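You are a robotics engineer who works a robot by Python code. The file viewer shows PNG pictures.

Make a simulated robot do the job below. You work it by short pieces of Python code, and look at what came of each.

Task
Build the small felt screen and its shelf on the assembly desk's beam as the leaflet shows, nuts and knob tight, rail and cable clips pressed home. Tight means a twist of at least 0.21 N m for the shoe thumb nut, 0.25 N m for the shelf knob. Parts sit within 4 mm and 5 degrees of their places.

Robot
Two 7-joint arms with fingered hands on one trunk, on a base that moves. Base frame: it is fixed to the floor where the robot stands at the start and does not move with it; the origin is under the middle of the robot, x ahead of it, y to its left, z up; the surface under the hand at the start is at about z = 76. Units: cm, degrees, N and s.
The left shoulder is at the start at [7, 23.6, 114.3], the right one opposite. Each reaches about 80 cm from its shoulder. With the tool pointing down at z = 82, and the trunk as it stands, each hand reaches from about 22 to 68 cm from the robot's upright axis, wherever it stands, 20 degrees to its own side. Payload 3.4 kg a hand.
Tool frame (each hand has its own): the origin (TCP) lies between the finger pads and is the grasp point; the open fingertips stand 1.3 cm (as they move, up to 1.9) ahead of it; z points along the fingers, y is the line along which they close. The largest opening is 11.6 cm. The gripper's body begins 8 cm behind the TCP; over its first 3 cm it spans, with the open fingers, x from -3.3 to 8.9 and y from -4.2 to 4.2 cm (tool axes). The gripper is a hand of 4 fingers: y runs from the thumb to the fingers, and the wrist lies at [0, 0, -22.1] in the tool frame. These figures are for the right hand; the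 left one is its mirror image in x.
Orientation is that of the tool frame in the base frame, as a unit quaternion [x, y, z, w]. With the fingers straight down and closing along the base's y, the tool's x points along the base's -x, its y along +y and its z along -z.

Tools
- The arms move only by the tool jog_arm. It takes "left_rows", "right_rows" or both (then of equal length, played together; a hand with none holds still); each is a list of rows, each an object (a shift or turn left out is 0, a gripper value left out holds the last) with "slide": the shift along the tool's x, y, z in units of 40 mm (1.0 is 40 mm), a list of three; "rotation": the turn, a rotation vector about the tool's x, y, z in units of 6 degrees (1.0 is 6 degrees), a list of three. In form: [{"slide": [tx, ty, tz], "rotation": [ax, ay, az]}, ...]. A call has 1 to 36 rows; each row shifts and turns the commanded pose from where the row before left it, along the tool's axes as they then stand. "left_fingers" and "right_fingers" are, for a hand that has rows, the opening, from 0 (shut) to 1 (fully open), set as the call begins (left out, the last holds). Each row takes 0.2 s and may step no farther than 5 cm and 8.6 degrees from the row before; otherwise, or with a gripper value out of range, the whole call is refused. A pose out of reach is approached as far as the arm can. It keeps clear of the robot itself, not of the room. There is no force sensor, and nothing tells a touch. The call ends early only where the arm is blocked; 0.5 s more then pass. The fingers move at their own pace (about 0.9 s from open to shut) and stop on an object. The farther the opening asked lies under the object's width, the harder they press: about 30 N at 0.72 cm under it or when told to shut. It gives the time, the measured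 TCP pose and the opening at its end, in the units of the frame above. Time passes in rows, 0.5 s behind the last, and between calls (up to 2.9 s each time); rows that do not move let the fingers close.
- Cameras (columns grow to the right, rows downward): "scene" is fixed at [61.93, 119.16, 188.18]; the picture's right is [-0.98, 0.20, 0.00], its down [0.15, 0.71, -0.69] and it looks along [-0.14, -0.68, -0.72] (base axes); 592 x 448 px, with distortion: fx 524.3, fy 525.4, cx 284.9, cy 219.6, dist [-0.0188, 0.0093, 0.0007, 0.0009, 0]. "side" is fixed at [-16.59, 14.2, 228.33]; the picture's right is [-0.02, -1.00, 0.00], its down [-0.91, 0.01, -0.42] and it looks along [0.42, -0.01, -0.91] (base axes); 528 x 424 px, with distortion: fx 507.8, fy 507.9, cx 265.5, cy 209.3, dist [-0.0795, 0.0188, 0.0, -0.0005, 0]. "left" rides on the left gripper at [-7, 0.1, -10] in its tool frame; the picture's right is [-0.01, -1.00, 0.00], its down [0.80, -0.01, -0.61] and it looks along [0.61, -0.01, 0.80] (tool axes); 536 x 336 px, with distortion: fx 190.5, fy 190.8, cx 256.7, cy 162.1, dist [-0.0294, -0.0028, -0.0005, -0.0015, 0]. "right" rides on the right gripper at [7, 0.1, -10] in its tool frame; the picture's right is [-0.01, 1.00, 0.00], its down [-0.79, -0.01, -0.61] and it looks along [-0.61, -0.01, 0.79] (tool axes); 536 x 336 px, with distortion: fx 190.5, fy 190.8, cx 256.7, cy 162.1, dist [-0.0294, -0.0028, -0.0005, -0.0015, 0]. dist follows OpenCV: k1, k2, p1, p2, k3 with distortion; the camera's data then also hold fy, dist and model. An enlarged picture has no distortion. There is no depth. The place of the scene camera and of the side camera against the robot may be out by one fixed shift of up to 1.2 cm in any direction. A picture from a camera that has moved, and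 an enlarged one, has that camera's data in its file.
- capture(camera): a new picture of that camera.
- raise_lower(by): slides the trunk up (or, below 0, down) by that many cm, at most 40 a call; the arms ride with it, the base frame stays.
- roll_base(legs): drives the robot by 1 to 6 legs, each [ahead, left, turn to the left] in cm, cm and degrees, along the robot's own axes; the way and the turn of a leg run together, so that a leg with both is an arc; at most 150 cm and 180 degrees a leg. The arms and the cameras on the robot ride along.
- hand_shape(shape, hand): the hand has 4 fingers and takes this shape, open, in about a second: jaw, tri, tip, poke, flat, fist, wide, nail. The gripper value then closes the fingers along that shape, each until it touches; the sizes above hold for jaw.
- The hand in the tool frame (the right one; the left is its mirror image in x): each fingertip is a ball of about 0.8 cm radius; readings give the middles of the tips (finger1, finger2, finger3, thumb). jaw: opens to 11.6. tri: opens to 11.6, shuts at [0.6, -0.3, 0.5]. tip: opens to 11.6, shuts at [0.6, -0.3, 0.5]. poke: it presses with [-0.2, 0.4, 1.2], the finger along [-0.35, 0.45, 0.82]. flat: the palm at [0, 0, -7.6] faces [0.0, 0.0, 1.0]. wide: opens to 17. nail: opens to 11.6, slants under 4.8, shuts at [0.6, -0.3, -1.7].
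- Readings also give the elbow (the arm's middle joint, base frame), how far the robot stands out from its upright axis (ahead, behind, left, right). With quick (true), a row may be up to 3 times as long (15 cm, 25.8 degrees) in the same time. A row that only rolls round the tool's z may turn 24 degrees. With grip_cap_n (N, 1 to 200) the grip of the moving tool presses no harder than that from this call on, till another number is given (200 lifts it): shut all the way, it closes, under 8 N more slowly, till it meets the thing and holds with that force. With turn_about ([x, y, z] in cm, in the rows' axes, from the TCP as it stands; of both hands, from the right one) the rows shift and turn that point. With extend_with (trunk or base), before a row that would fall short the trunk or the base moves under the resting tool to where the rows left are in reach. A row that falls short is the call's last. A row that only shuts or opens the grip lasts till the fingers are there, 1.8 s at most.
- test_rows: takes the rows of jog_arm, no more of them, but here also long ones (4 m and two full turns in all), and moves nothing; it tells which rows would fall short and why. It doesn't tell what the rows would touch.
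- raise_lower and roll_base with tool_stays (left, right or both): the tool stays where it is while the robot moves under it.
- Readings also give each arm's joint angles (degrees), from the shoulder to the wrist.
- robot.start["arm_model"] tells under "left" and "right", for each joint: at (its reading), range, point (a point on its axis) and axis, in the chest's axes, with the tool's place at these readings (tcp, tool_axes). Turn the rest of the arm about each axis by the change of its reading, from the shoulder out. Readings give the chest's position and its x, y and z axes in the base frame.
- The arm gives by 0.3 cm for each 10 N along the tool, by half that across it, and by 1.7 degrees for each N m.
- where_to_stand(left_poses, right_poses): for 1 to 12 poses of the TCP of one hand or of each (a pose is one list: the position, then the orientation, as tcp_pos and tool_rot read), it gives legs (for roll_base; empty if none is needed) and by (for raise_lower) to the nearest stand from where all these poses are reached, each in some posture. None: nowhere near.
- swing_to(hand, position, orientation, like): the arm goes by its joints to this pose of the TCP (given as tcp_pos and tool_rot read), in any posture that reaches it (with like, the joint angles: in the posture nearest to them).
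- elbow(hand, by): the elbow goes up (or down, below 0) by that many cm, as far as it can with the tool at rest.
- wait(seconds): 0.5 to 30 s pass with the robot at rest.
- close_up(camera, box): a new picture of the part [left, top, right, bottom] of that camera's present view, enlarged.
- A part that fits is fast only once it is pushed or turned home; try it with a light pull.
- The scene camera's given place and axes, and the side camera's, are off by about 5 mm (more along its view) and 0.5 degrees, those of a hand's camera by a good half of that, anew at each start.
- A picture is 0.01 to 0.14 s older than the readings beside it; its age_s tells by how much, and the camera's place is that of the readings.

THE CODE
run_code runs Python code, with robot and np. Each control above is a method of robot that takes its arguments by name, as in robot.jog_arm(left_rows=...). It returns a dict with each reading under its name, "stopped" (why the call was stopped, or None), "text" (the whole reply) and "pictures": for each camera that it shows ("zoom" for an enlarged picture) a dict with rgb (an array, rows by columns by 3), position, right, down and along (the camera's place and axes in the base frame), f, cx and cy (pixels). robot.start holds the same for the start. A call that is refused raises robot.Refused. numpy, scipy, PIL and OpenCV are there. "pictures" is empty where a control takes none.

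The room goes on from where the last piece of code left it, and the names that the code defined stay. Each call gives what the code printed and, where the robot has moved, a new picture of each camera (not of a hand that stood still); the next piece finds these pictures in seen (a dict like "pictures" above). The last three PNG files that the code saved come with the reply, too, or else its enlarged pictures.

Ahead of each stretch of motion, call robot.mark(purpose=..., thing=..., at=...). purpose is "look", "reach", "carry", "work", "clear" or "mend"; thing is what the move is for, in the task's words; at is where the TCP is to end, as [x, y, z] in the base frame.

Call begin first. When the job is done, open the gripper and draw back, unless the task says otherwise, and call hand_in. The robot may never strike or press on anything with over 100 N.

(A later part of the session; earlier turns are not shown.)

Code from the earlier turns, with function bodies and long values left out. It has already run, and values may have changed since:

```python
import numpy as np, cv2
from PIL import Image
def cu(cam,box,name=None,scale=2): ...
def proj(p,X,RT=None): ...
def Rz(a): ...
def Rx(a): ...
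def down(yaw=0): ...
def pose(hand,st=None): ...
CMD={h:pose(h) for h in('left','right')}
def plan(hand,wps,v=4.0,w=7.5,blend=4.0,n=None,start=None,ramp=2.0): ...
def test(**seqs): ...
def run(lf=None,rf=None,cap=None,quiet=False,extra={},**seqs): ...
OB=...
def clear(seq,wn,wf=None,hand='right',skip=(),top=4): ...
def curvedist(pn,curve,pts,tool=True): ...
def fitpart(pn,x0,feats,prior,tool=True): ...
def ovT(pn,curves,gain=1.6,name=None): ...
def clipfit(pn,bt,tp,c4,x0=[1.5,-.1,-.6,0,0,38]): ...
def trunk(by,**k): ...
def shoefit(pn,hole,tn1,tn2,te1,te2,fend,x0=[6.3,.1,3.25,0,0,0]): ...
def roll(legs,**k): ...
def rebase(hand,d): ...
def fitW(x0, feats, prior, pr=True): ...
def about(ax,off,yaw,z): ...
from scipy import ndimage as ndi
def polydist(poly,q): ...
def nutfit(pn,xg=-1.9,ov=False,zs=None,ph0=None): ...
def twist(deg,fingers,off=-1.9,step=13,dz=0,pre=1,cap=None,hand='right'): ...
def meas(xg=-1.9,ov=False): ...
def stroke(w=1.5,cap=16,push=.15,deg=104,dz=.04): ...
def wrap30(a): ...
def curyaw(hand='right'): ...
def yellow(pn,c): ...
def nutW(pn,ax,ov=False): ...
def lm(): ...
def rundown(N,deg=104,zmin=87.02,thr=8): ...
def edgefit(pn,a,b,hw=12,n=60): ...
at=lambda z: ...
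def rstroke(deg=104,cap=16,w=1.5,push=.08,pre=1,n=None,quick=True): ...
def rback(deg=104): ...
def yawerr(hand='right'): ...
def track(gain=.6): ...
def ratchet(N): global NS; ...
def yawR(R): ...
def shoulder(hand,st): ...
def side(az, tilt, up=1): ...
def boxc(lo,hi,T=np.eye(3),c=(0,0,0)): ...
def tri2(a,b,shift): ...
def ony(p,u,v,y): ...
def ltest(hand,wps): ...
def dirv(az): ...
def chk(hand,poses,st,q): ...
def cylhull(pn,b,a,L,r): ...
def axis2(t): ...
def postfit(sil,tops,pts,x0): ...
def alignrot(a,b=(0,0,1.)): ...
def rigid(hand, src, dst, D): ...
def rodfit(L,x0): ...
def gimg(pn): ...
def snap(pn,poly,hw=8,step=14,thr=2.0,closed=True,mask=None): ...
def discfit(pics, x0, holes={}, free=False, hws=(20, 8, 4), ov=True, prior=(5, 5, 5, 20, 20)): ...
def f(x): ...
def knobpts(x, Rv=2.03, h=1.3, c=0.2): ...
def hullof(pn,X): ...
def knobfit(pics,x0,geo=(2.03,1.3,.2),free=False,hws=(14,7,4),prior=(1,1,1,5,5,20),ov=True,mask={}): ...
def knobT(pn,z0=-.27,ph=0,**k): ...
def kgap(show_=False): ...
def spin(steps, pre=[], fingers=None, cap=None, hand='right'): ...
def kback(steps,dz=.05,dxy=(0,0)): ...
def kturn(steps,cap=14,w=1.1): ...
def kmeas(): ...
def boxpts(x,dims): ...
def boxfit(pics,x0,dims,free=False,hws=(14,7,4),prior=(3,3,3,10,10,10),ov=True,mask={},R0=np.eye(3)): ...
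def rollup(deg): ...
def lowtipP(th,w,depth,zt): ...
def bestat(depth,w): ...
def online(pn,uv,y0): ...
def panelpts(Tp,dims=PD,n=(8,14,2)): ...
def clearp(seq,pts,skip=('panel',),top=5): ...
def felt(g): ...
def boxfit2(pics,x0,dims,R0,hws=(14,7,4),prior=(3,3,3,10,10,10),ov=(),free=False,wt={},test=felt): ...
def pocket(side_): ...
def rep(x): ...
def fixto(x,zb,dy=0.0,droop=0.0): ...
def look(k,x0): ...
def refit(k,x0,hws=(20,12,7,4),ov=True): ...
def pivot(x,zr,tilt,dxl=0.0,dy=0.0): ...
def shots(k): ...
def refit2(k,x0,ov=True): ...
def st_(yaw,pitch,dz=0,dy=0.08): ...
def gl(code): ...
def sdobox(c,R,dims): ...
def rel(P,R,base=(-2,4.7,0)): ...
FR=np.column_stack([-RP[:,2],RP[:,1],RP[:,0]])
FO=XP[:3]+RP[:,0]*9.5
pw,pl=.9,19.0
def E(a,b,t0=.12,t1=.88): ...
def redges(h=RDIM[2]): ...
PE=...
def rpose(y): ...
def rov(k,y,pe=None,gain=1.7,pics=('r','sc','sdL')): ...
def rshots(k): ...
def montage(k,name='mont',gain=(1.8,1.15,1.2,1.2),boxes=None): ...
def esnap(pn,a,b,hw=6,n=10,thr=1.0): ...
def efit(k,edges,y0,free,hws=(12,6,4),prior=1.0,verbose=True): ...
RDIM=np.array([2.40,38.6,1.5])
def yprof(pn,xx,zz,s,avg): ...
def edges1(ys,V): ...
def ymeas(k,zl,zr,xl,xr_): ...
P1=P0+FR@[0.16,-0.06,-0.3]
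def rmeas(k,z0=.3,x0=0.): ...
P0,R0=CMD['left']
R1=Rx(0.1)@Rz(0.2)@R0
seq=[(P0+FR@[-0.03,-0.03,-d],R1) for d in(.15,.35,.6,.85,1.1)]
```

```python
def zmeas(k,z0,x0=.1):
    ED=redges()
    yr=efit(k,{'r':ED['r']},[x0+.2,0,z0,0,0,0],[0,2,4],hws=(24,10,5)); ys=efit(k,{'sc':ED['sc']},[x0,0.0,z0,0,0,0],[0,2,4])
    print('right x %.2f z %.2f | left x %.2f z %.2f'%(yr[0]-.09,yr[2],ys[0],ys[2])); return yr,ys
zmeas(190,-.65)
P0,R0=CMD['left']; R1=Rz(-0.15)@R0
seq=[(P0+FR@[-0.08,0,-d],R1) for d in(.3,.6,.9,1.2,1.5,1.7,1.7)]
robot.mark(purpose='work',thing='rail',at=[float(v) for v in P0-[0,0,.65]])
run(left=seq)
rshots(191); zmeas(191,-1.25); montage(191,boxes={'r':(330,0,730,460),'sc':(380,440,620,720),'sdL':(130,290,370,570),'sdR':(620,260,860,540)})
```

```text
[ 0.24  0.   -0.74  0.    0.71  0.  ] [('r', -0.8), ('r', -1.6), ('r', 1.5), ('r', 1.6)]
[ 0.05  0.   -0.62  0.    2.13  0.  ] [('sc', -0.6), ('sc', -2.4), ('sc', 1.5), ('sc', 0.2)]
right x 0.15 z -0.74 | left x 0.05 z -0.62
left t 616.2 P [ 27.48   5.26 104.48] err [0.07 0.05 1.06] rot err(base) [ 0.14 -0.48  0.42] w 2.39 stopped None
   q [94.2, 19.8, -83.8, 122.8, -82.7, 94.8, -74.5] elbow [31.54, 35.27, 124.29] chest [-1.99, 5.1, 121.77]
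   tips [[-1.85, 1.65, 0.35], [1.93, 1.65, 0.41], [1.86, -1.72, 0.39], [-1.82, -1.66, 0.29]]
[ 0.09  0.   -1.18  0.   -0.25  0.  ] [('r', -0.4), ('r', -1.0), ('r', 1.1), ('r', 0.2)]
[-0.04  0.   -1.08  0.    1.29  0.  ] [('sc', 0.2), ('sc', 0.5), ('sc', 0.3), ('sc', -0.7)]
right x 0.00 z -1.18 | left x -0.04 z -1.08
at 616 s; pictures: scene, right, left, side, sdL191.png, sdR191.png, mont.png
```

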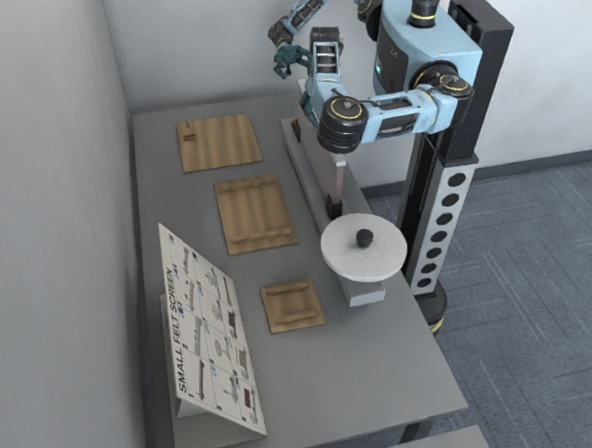

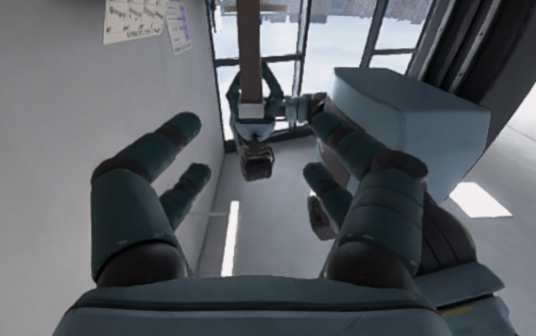

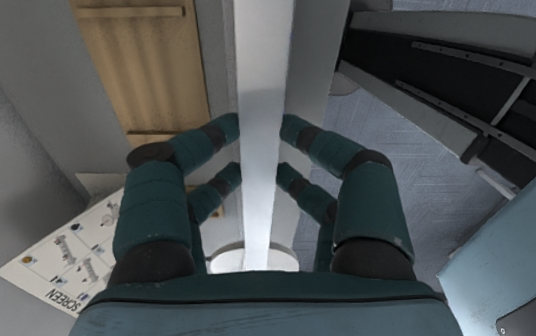

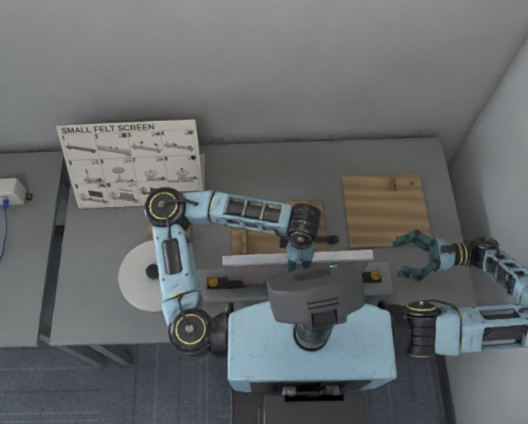

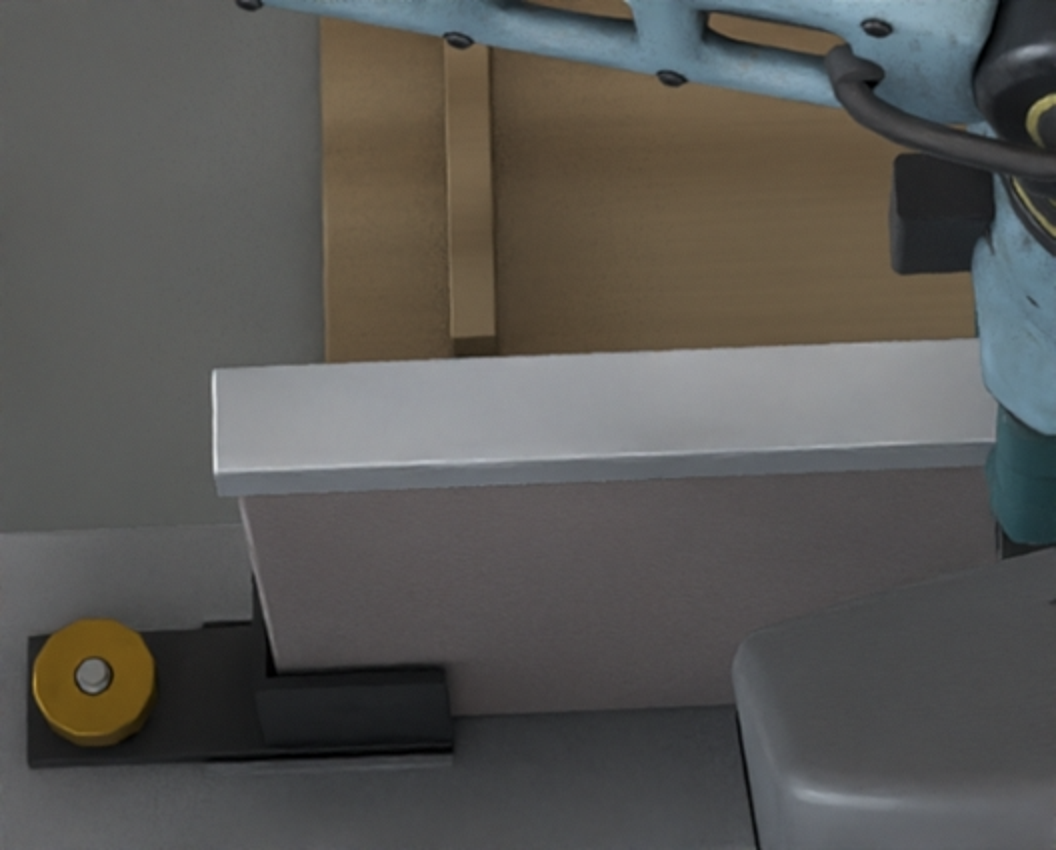

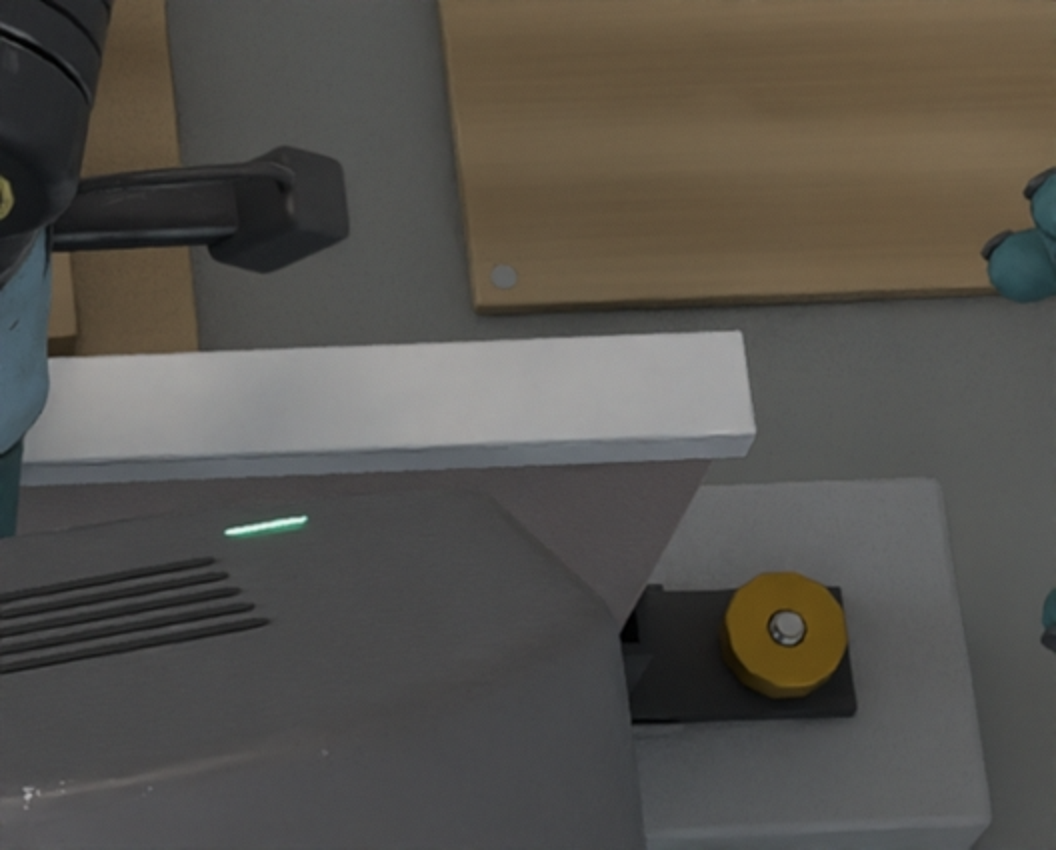

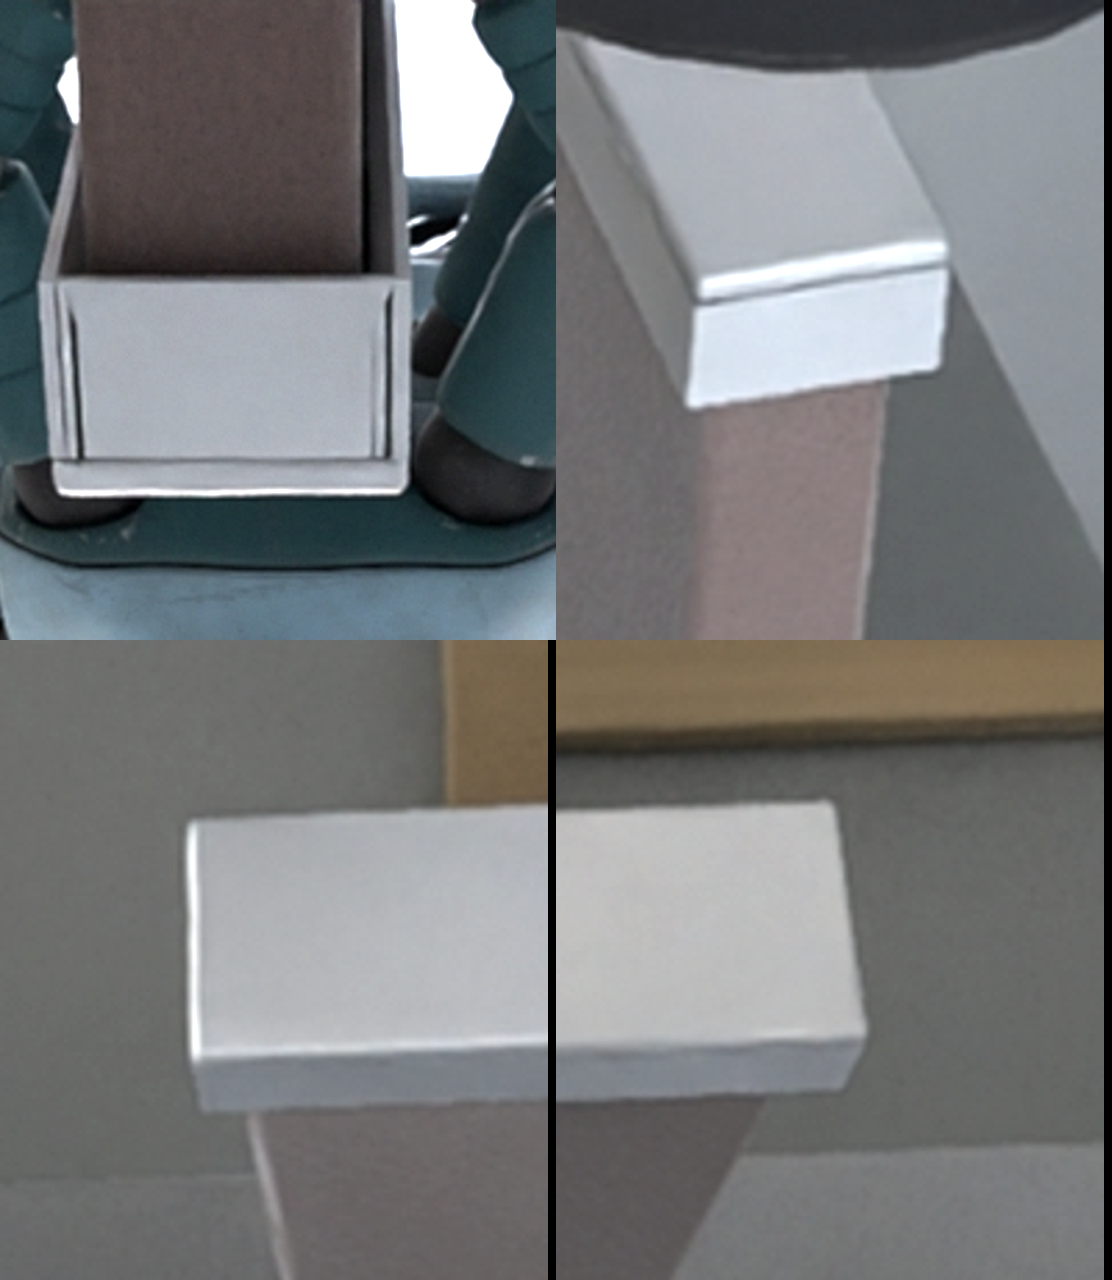

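```python
P0,R0=CMD['left']
robot.mark(purpose='work',thing='rail',at=[float(v) for v in pose('left')[0]])
run(left=[(P0-[0,0,d],R0) for d in(.2,.4,.4)])
rshots(192); zmeas(192,-1.2,x0=0.); montage(192,boxes={'r':(330,0,730,460),'sc':(380,440,620,720),'sdL':(130,290,370,570),'sdR':(620,260,860,540)})
def shift(a,b,box):
    A=gimg(a).mean(2)[box[1]:box[3],box[0]:box[2]].astype(np.float32); B=gimg(b).mean(2)[box[1]:box[3],box[0]:box[2]].astype(np.float32)
    M=np.eye(2,3,dtype=np.float32); cc,M=cv2.findTransformECC(A,B,M,cv2.MOTION_TRANSLATION,(3,200,1e-6)); return M[:,2].round(2),round(cc,3)
print('scene rail',shift('sc191','sc192',(420,500,580,640)),'sideL',shift('sdL191','sdL192',(180,350,320,510)),'sideR',shift('sdR191','sdR192',(680,320,790,470)))
```

```text
left t 616.9 P [ 27.46   5.26 104.45] err [0.05 0.05 1.43] rot err(base) [ 0.06 -0.56  0.42] w 2.39 stopped None
   q [94.2, 19.8, -83.9, 122.8, -82.9, 94.7, -74.5] elbow [31.54, 35.27, 124.29] chest [-2.03, 5.12, 121.77]
   tips [[-1.85, 1.65, 0.35], [1.93, 1.65, 0.41], [1.93, -1.6, 0.42], [-1.82, -1.66, 0.29]]
[ 0.06  0.   -1.18  0.   -0.07  0.  ] [('r', -1.0), ('r', -1.7), ('r', 1.5), ('r', 1.1)]
[-0.06  0.   -1.07  0.    1.2   0.  ] [('sc', 0.3), ('sc', 0.5), ('sc', 0.2), ('sc', -1.1)]
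right x -0.03 z -1.18 | left x -0.06 z -1.07
scene rail (array([ 0.51, -0.06], dtype=float32), 0.994) sideL (array([0.04, 0.91], dtype=float32), 0.998) sideR (array([0.04, 0.54], dtype=float32), 0.999)
at 617 s; pictures: scene, right, side, sdL192.png, sdR192.png, mont.png
```

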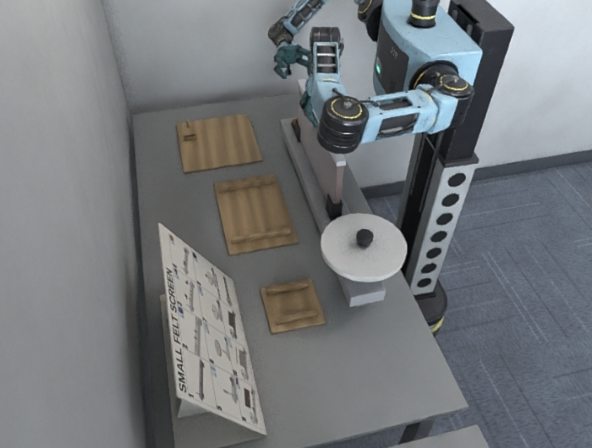

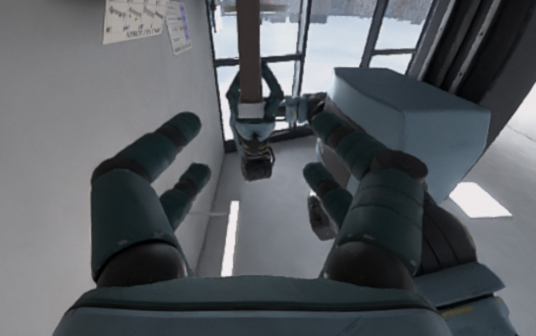

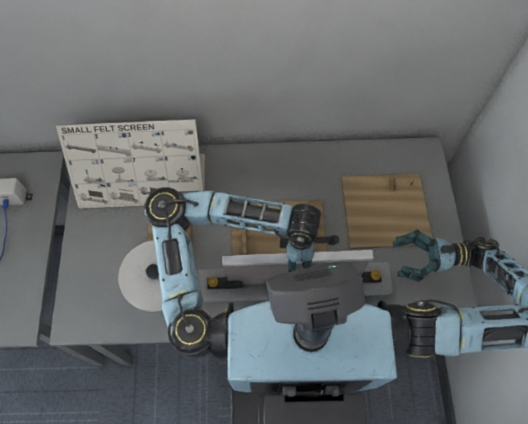

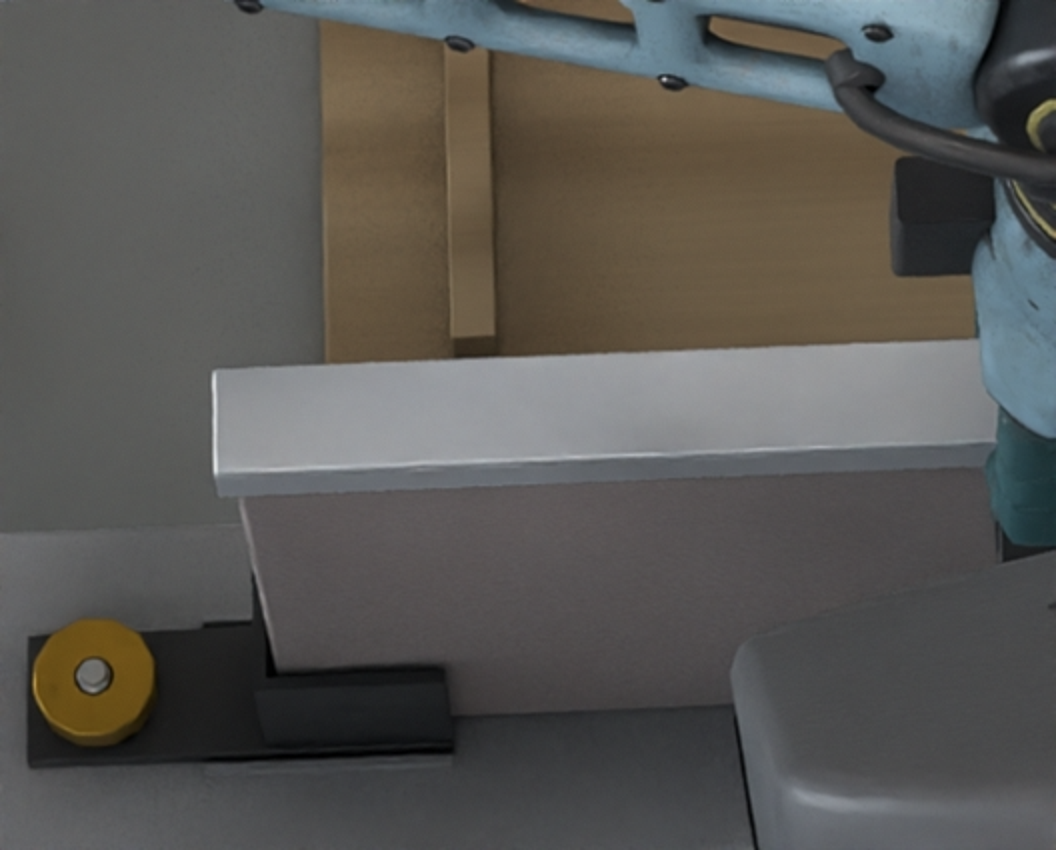

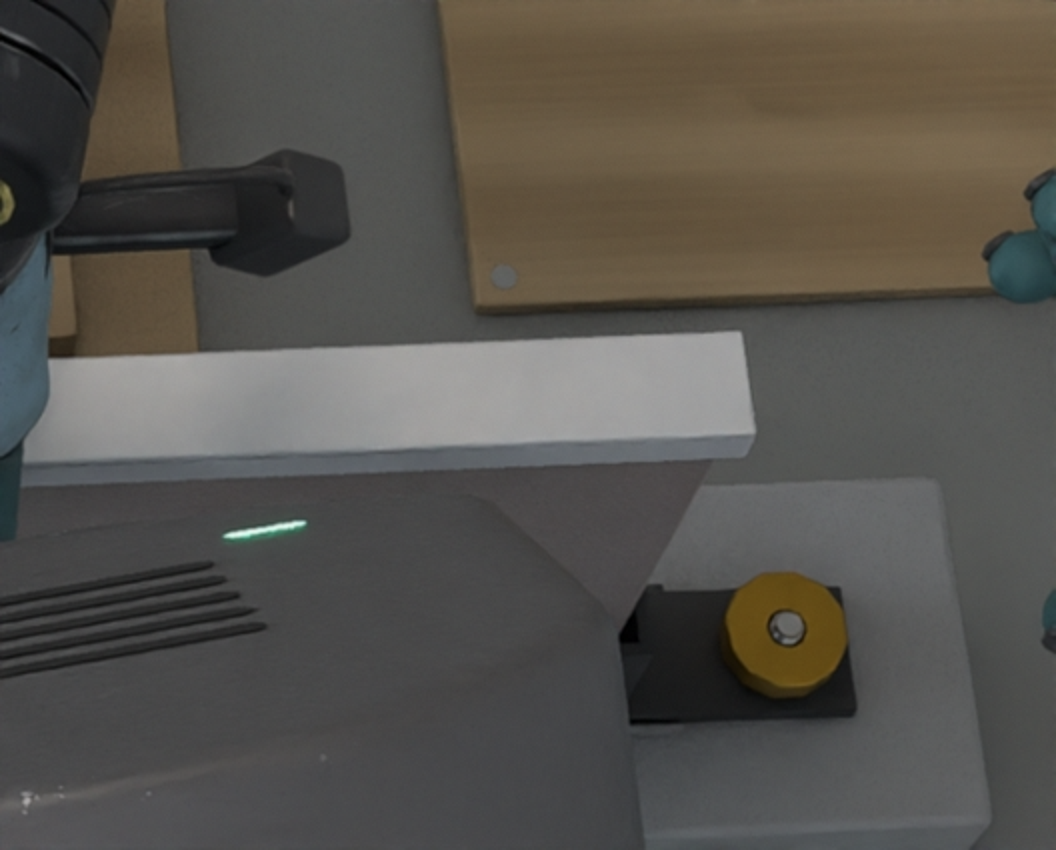

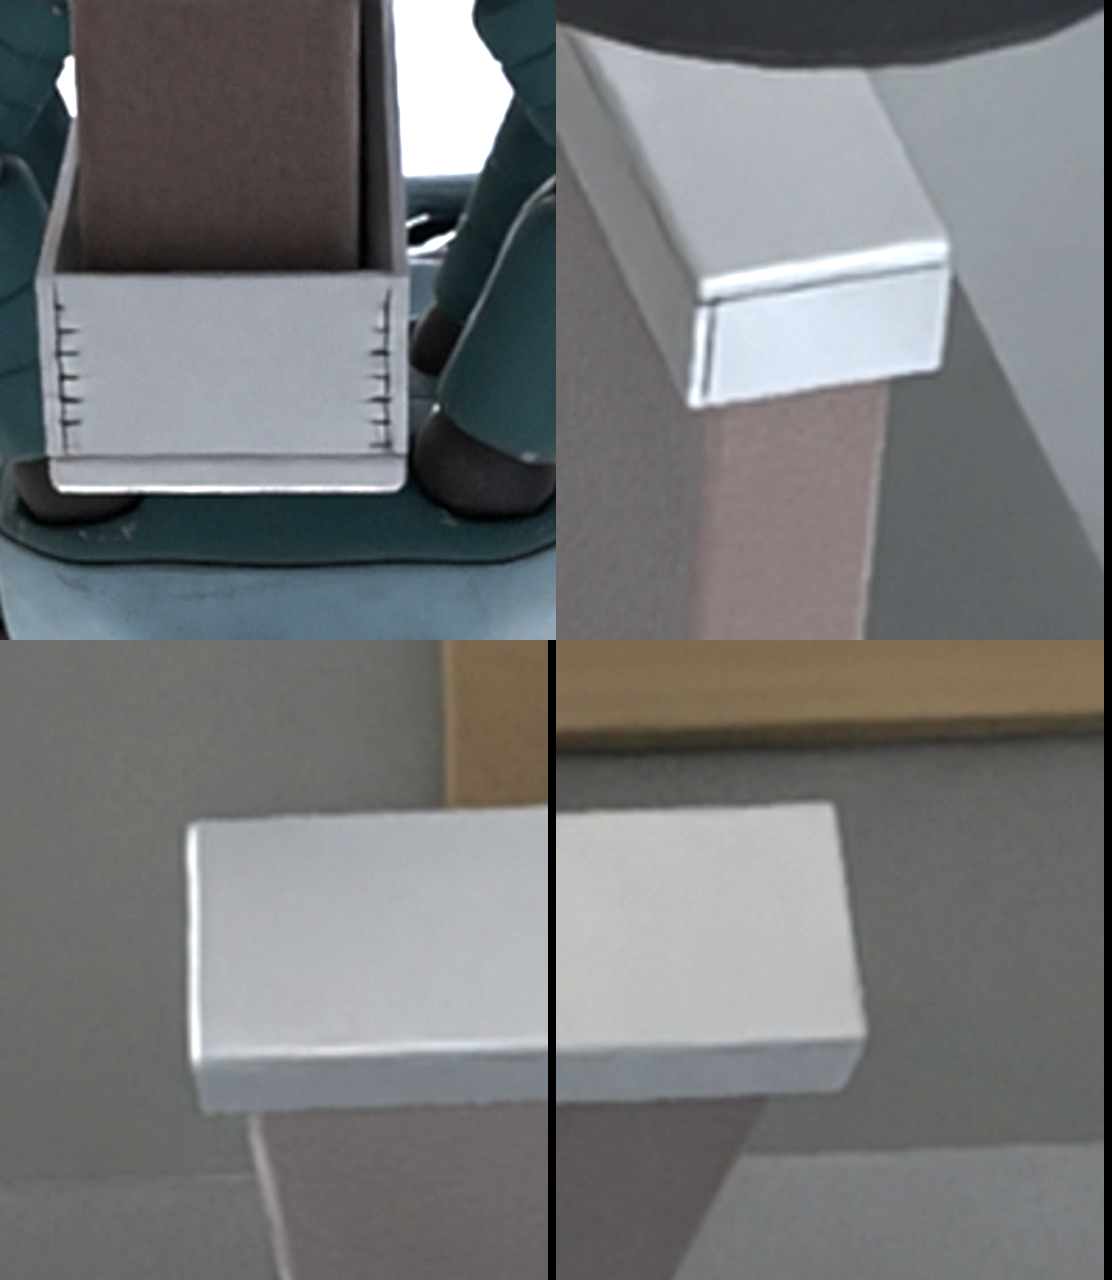

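```python
P0,R0=CMD['left']; Pn=P0+[0.03,0,1.55]
robot.mark(purpose='work',thing='rail',at=[float(v) for v in Pn+[0,0,.5]])
run(left=plan('left',[(Pn,R0)],v=.8))
rshots(193); cu('scene',[290,170,389,245],'sc193b')
run(left=[(Pn,R0),(Pn+[0,0,.2],R0),(Pn+[0,0,.4],R0),(Pn+[0,0,.55],R0)],cap=4)
rshots(194); cu('scene',[290,170,389,245],'sc194b')
print('scene rail',shift('sc192','sc193',(420,500,580,640)),shift('sc193','sc194',(420,490,580,640)))
a=Image.open('sc193b.png').crop((250,0,700,640)); b_=Image.open('sc194b.png').crop((250,0,700,640)); c_=Image.open('r193.png').crop((330,0,730,460)); d_=Image.open('r194.png').crop((330,0,730,460))
M=Image.new('RGB',(900,1100)); M.paste(a,(0,0)); M.paste(b_,(450,0)); M.paste(c_,(0,640)); M.paste(d_,(450,640)); Image.fromarray(np.clip(np.array(M)*1.5,0,255).astype(np.uint8)).save('cmp.png')
```

```text
left t 618.0 P [ 27.59   5.23 104.63] err [0.15 0.02 0.06] rot err(base) [0.14 0.   0.42] w 2.33 stopped None
   q [94.4, 19.8, -83.5, 122.7, -82.1, 95.1, -74.4] elbow [31.75, 35.45, 124.31] chest [-1.68, 5.02, 121.81]
   tips [[-1.85, 1.65, 0.35], [1.93, 1.65, 0.41], [1.92, -1.68, 0.48], [-1.82, -1.66, 0.29]]
left t 619.2 P [ 27.42   5.37 105.  ] err [-0.02  0.16 -0.12] rot err(base) [0.05 0.08 0.42] w 2.26 stopped None
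   q [94.6, 19.9, -82.9, 122.9, -81.5, 95.3, -74.2] elbow [31.89, 35.2, 124.4] chest [-1.63, 5.01, 121.85]
   tips [[-1.82, 1.79, 0.46], [1.94, 1.69, 0.51], [1.94, -1.76, 0.35], [-1.84, -1.9, 0.34]]
scene rail (array([-3.5 ,  0.24], dtype=float32), 0.979) (array([ 3.84, -4.58], dtype=float32), 0.973)
at 619 s; pictures: scene, right, left, side, sdR194.png, sc194b.png, cmp.png
```

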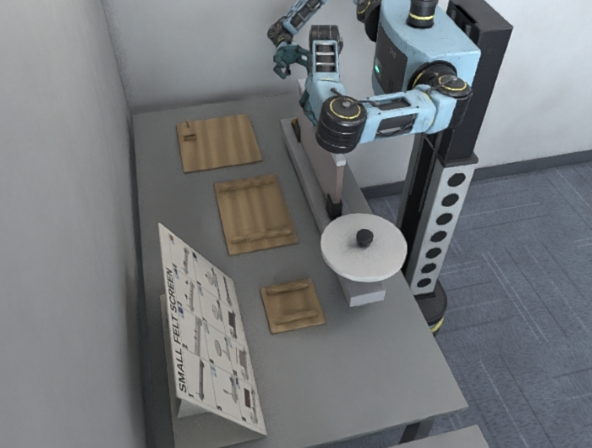

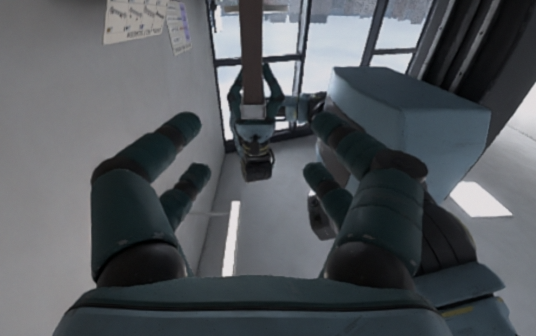

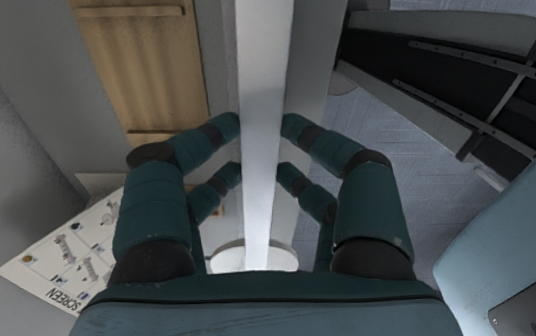

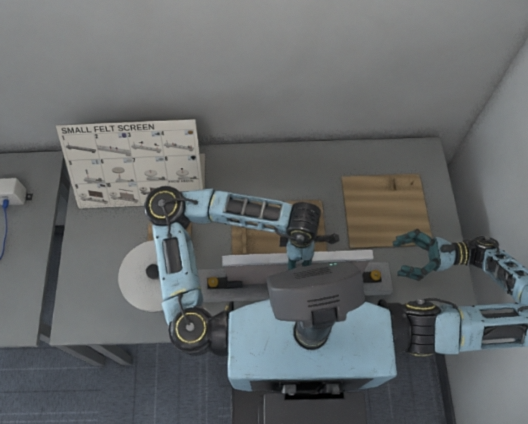

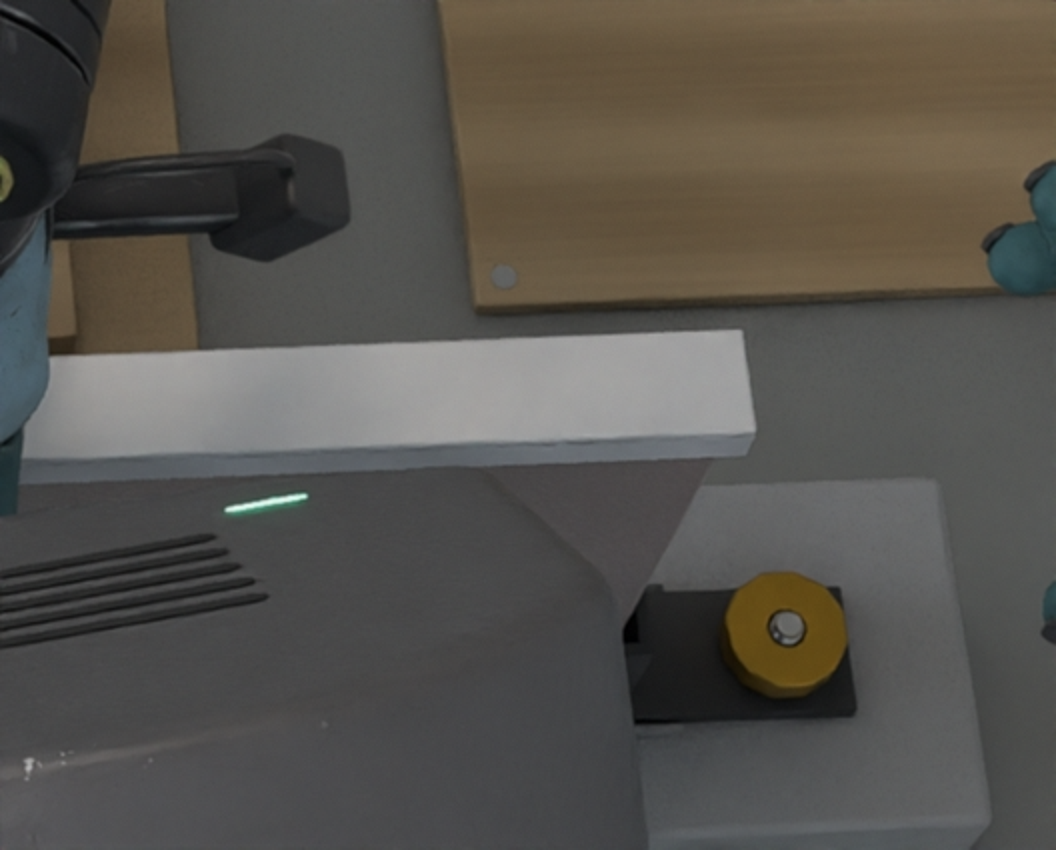

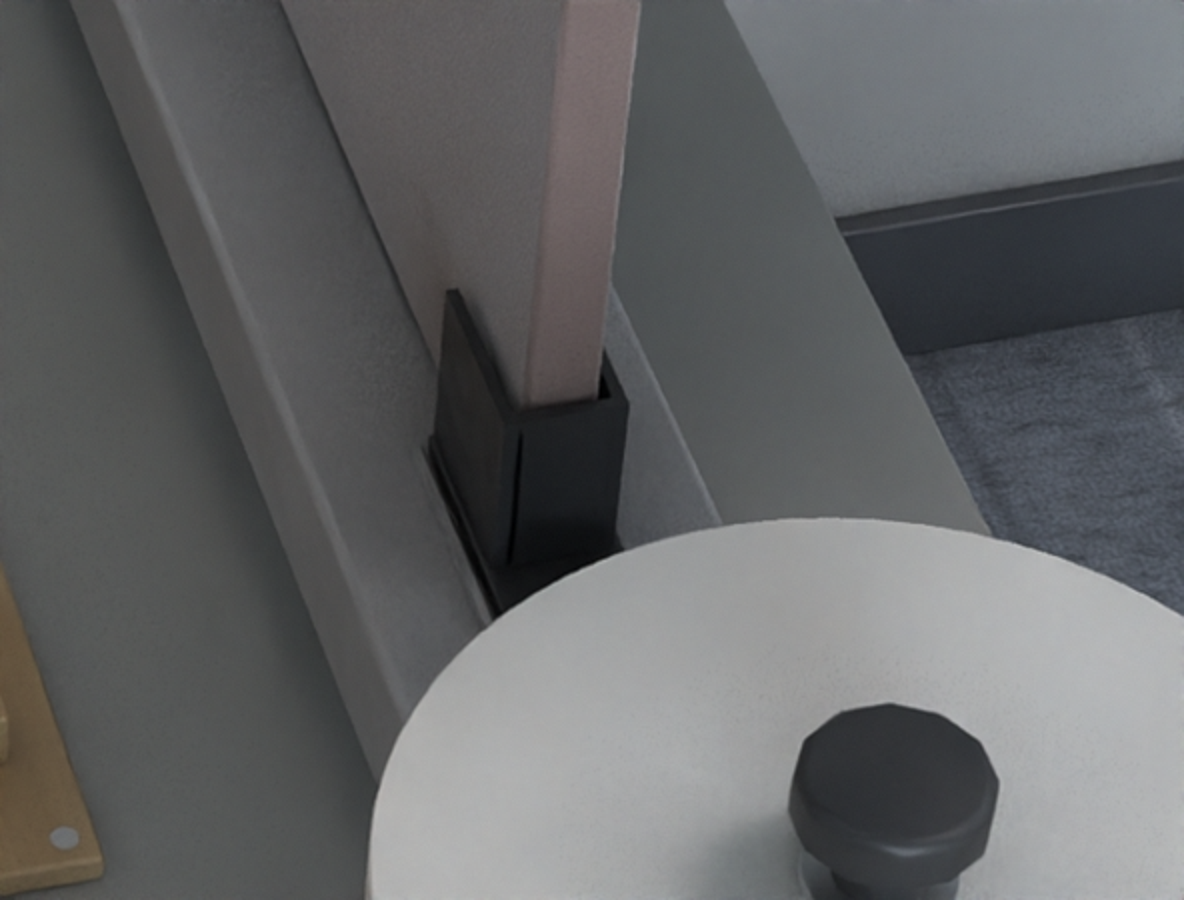

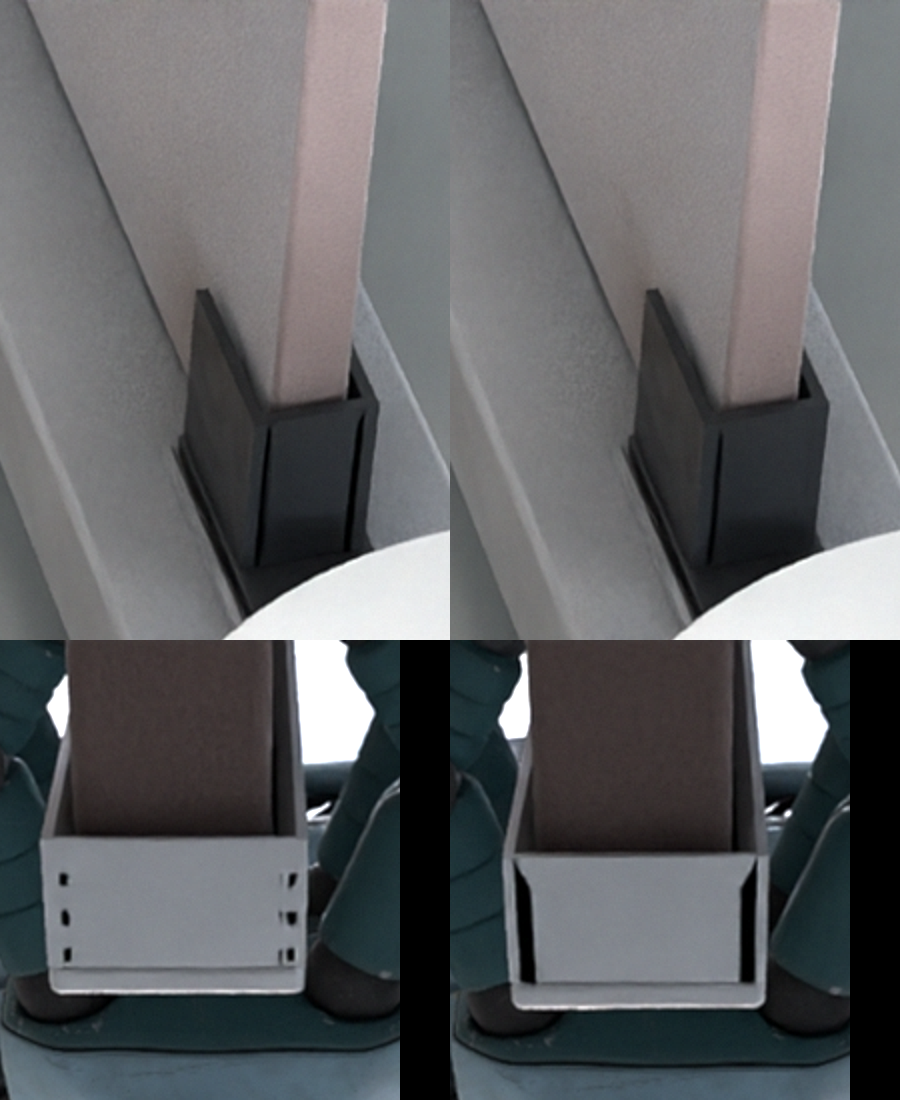

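```python
def botedge(k):
    out=[]
    for pn,e,hw in((f'sc{k}b',E((pw,13.5,-19),(pw,6,-19),0,1),8),(f'sdL{k}',E((-pw,14,-19),(-pw,10.5,-19),0,1),8)):
        uv=proj(pn,FO+np.array(e)@FR.T); d=uv[1]-uv[0]; d/=np.linalg.norm(d); n=np.array([-d[1],d[0]]); g=gimg(pn); t=np.arange(-14,14.01,.25)
        q=uv[0]+(uv[1]-uv[0])*np.linspace(0,1,80)[None,:,None]+t[:,None,None]*n
        V=np.stack([ndi.map_coordinates(g[...,c],[q[...,1],q[...,0]],order=1).mean(1) for c in range(3)],1)
        m=(FO+np.array(e)@FR.T).mean(0); J=[(proj(pn,m+FR[:,i])-proj(pn,m))@n for i in(0,2)]
        out.append((t,V,J))
    return out
def botshift(k0,k1):
    A,B=botedge(k0),botedge(k1); s=[];J=[]
    for (t,V0,j),(_,V1,_) in zip(A,B):
        g0=np.gradient(V0,axis=0); g1=np.gradient(V1,axis=0); cc=[(g0*ndi.shift(g1,(-d/.25,0),order=1)).sum() for d in np.arange(-12,12,.05)]; s.append(np.arange(-12,12,.05)[int(np.argmax(cc))]); J.append(j)
    print('px',np.round(s,2),'J',np.round(J,1).tolist(),'bottom edge dx,dz',np.linalg.solve(np.array(J),np.array(s)).round(3))
botshift(193,194)
print(shift('sdL193','sdL194',(180,345,320,510)),shift('sdR193','sdR194',(680,315,790,470)))
```

```text
px [ 2.75 -1.  ] J [[-39.8, 14.0], [-39.8, -12.2]] bottom edge dx,dz [-0.02  0.14]
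(array([-2.42,  0.63], dtype=float32), 0.992) (array([0.92, 1.81], dtype=float32), 0.999)
at 619 s; pictures: none, as the robot has not moved
```

```python
P0,R0=CMD['left']; Pd=P0+[0.03,0,-0.75]
robot.mark(purpose='work',thing='rail',at=[float(v) for v in Pd])
run(left=plan('left',[(Pd,R0)],n=3))
OB['rail']=sdobox(FO+FR@[0,0,-.45],FR,RDIM)
sl=[(Pd,R0)]*2+plan('left',[(Pd+[0,0,6],R0),(np.array([37,15,116.]),down(-70))],start=(Pd,R0),v=2.8,w=5,blend=4,ramp=2.5)
Pr,Rr_=CMD['right']; sr=[(Pr,Rr_)]*2+plan('right',[(Pr+[4,-6,5],Rr_)],n=len(sl)-2)
print(clear(sl[2:],6,hand='left'),clear(sr,6.5)); r=test(left=sl,right=sr)
if 'every row is in reach' in r['text']:
    robot.mark(purpose='clear',thing='rail',at=[float(v) for v in sl[-1][0]])
    run(left=sl,right=sr,lf=6/11.6,cap=200)
cu('scene',[255,60,425,310],'scF'); cu('side',[110,215,400,325],'sdF'); cu('left',[0,0,536,336],'lF');
```

```text
left t 620.1 P [ 27.53   5.21 104.66] err [ 0.06 -0.    0.29] rot err(base) [0.14 0.   0.42] w 2.23 stopped None
   q [94.3, 19.8, -83.4, 122.8, -82.2, 95.0, -74.4] elbow [31.67, 35.0, 124.15] chest [-1.89, 5.05, 121.86]
   tips [[-1.88, 1.66, 0.44], [1.93, 1.74, 0.31], [1.94, -1.76, 0.35], [-1.84, -1.9, 0.34]]
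[('rail', 1.78), ('panel', 2.08), ('clipB', 16.73), ('clipA', 16.74)] [('rail', 6.95), ('panel', 7.29), ('nut2', 11.2), ('beam', 12.74)]
every row is in reach
left fingertips at the last pose, as now bent (base frame): [[39.3, 13.9, 115.5], [38.0, 17.5, 115.5], [34.7, 16.3, 115.5], [35.8, 12.8, 115.6]]
right fingertips at the last pose, as now bent (base frame): [[27.6, -27.4, 107.0], [27.6, -27.5, 110.8], [35.6, -27.3, 110.8], [35.7, -27.2, 107.0]]
left t 623.8 P [ 37.01  15.08 116.03] err [0.01 0.08 0.03] rot err(base) [-0.32 -0.06 -0.05] w 5.92 stopped None
   q [108.6, 37.4, -80.4, 109.5, -68.5, 103.8, -83.7] elbow [27.57, 43.11, 129.7] chest [-1.73, 5.08, 121.85]
   tips [[-1.86, 3.8, 0.32], [1.92, 3.67, 0.52], [1.89, -3.74, 0.41], [-1.85, -3.76, 0.44]]
right t 623.8 P [ 31.63 -27.82 108.96] err [-0.01  0.09  0.14] rot err(base) [ 0.11  0.   -0.23] w 6.52 stopped None
   q [34.5, 97.4, -63.2, 94.7, 2.7, 93.2, -28.9] elbow [5.38, -46.0, 123.59] chest [-1.73, 5.08, 121.85]
   tips [[1.87, 4.05, 0.49], [-1.88, 3.97, 0.38], [-1.9, -3.98, 0.39], [1.87, -4.08, 0.44]]
at 624 s; pictures: scene, right, left, side, scF.png, sdF.png, lF.png
```

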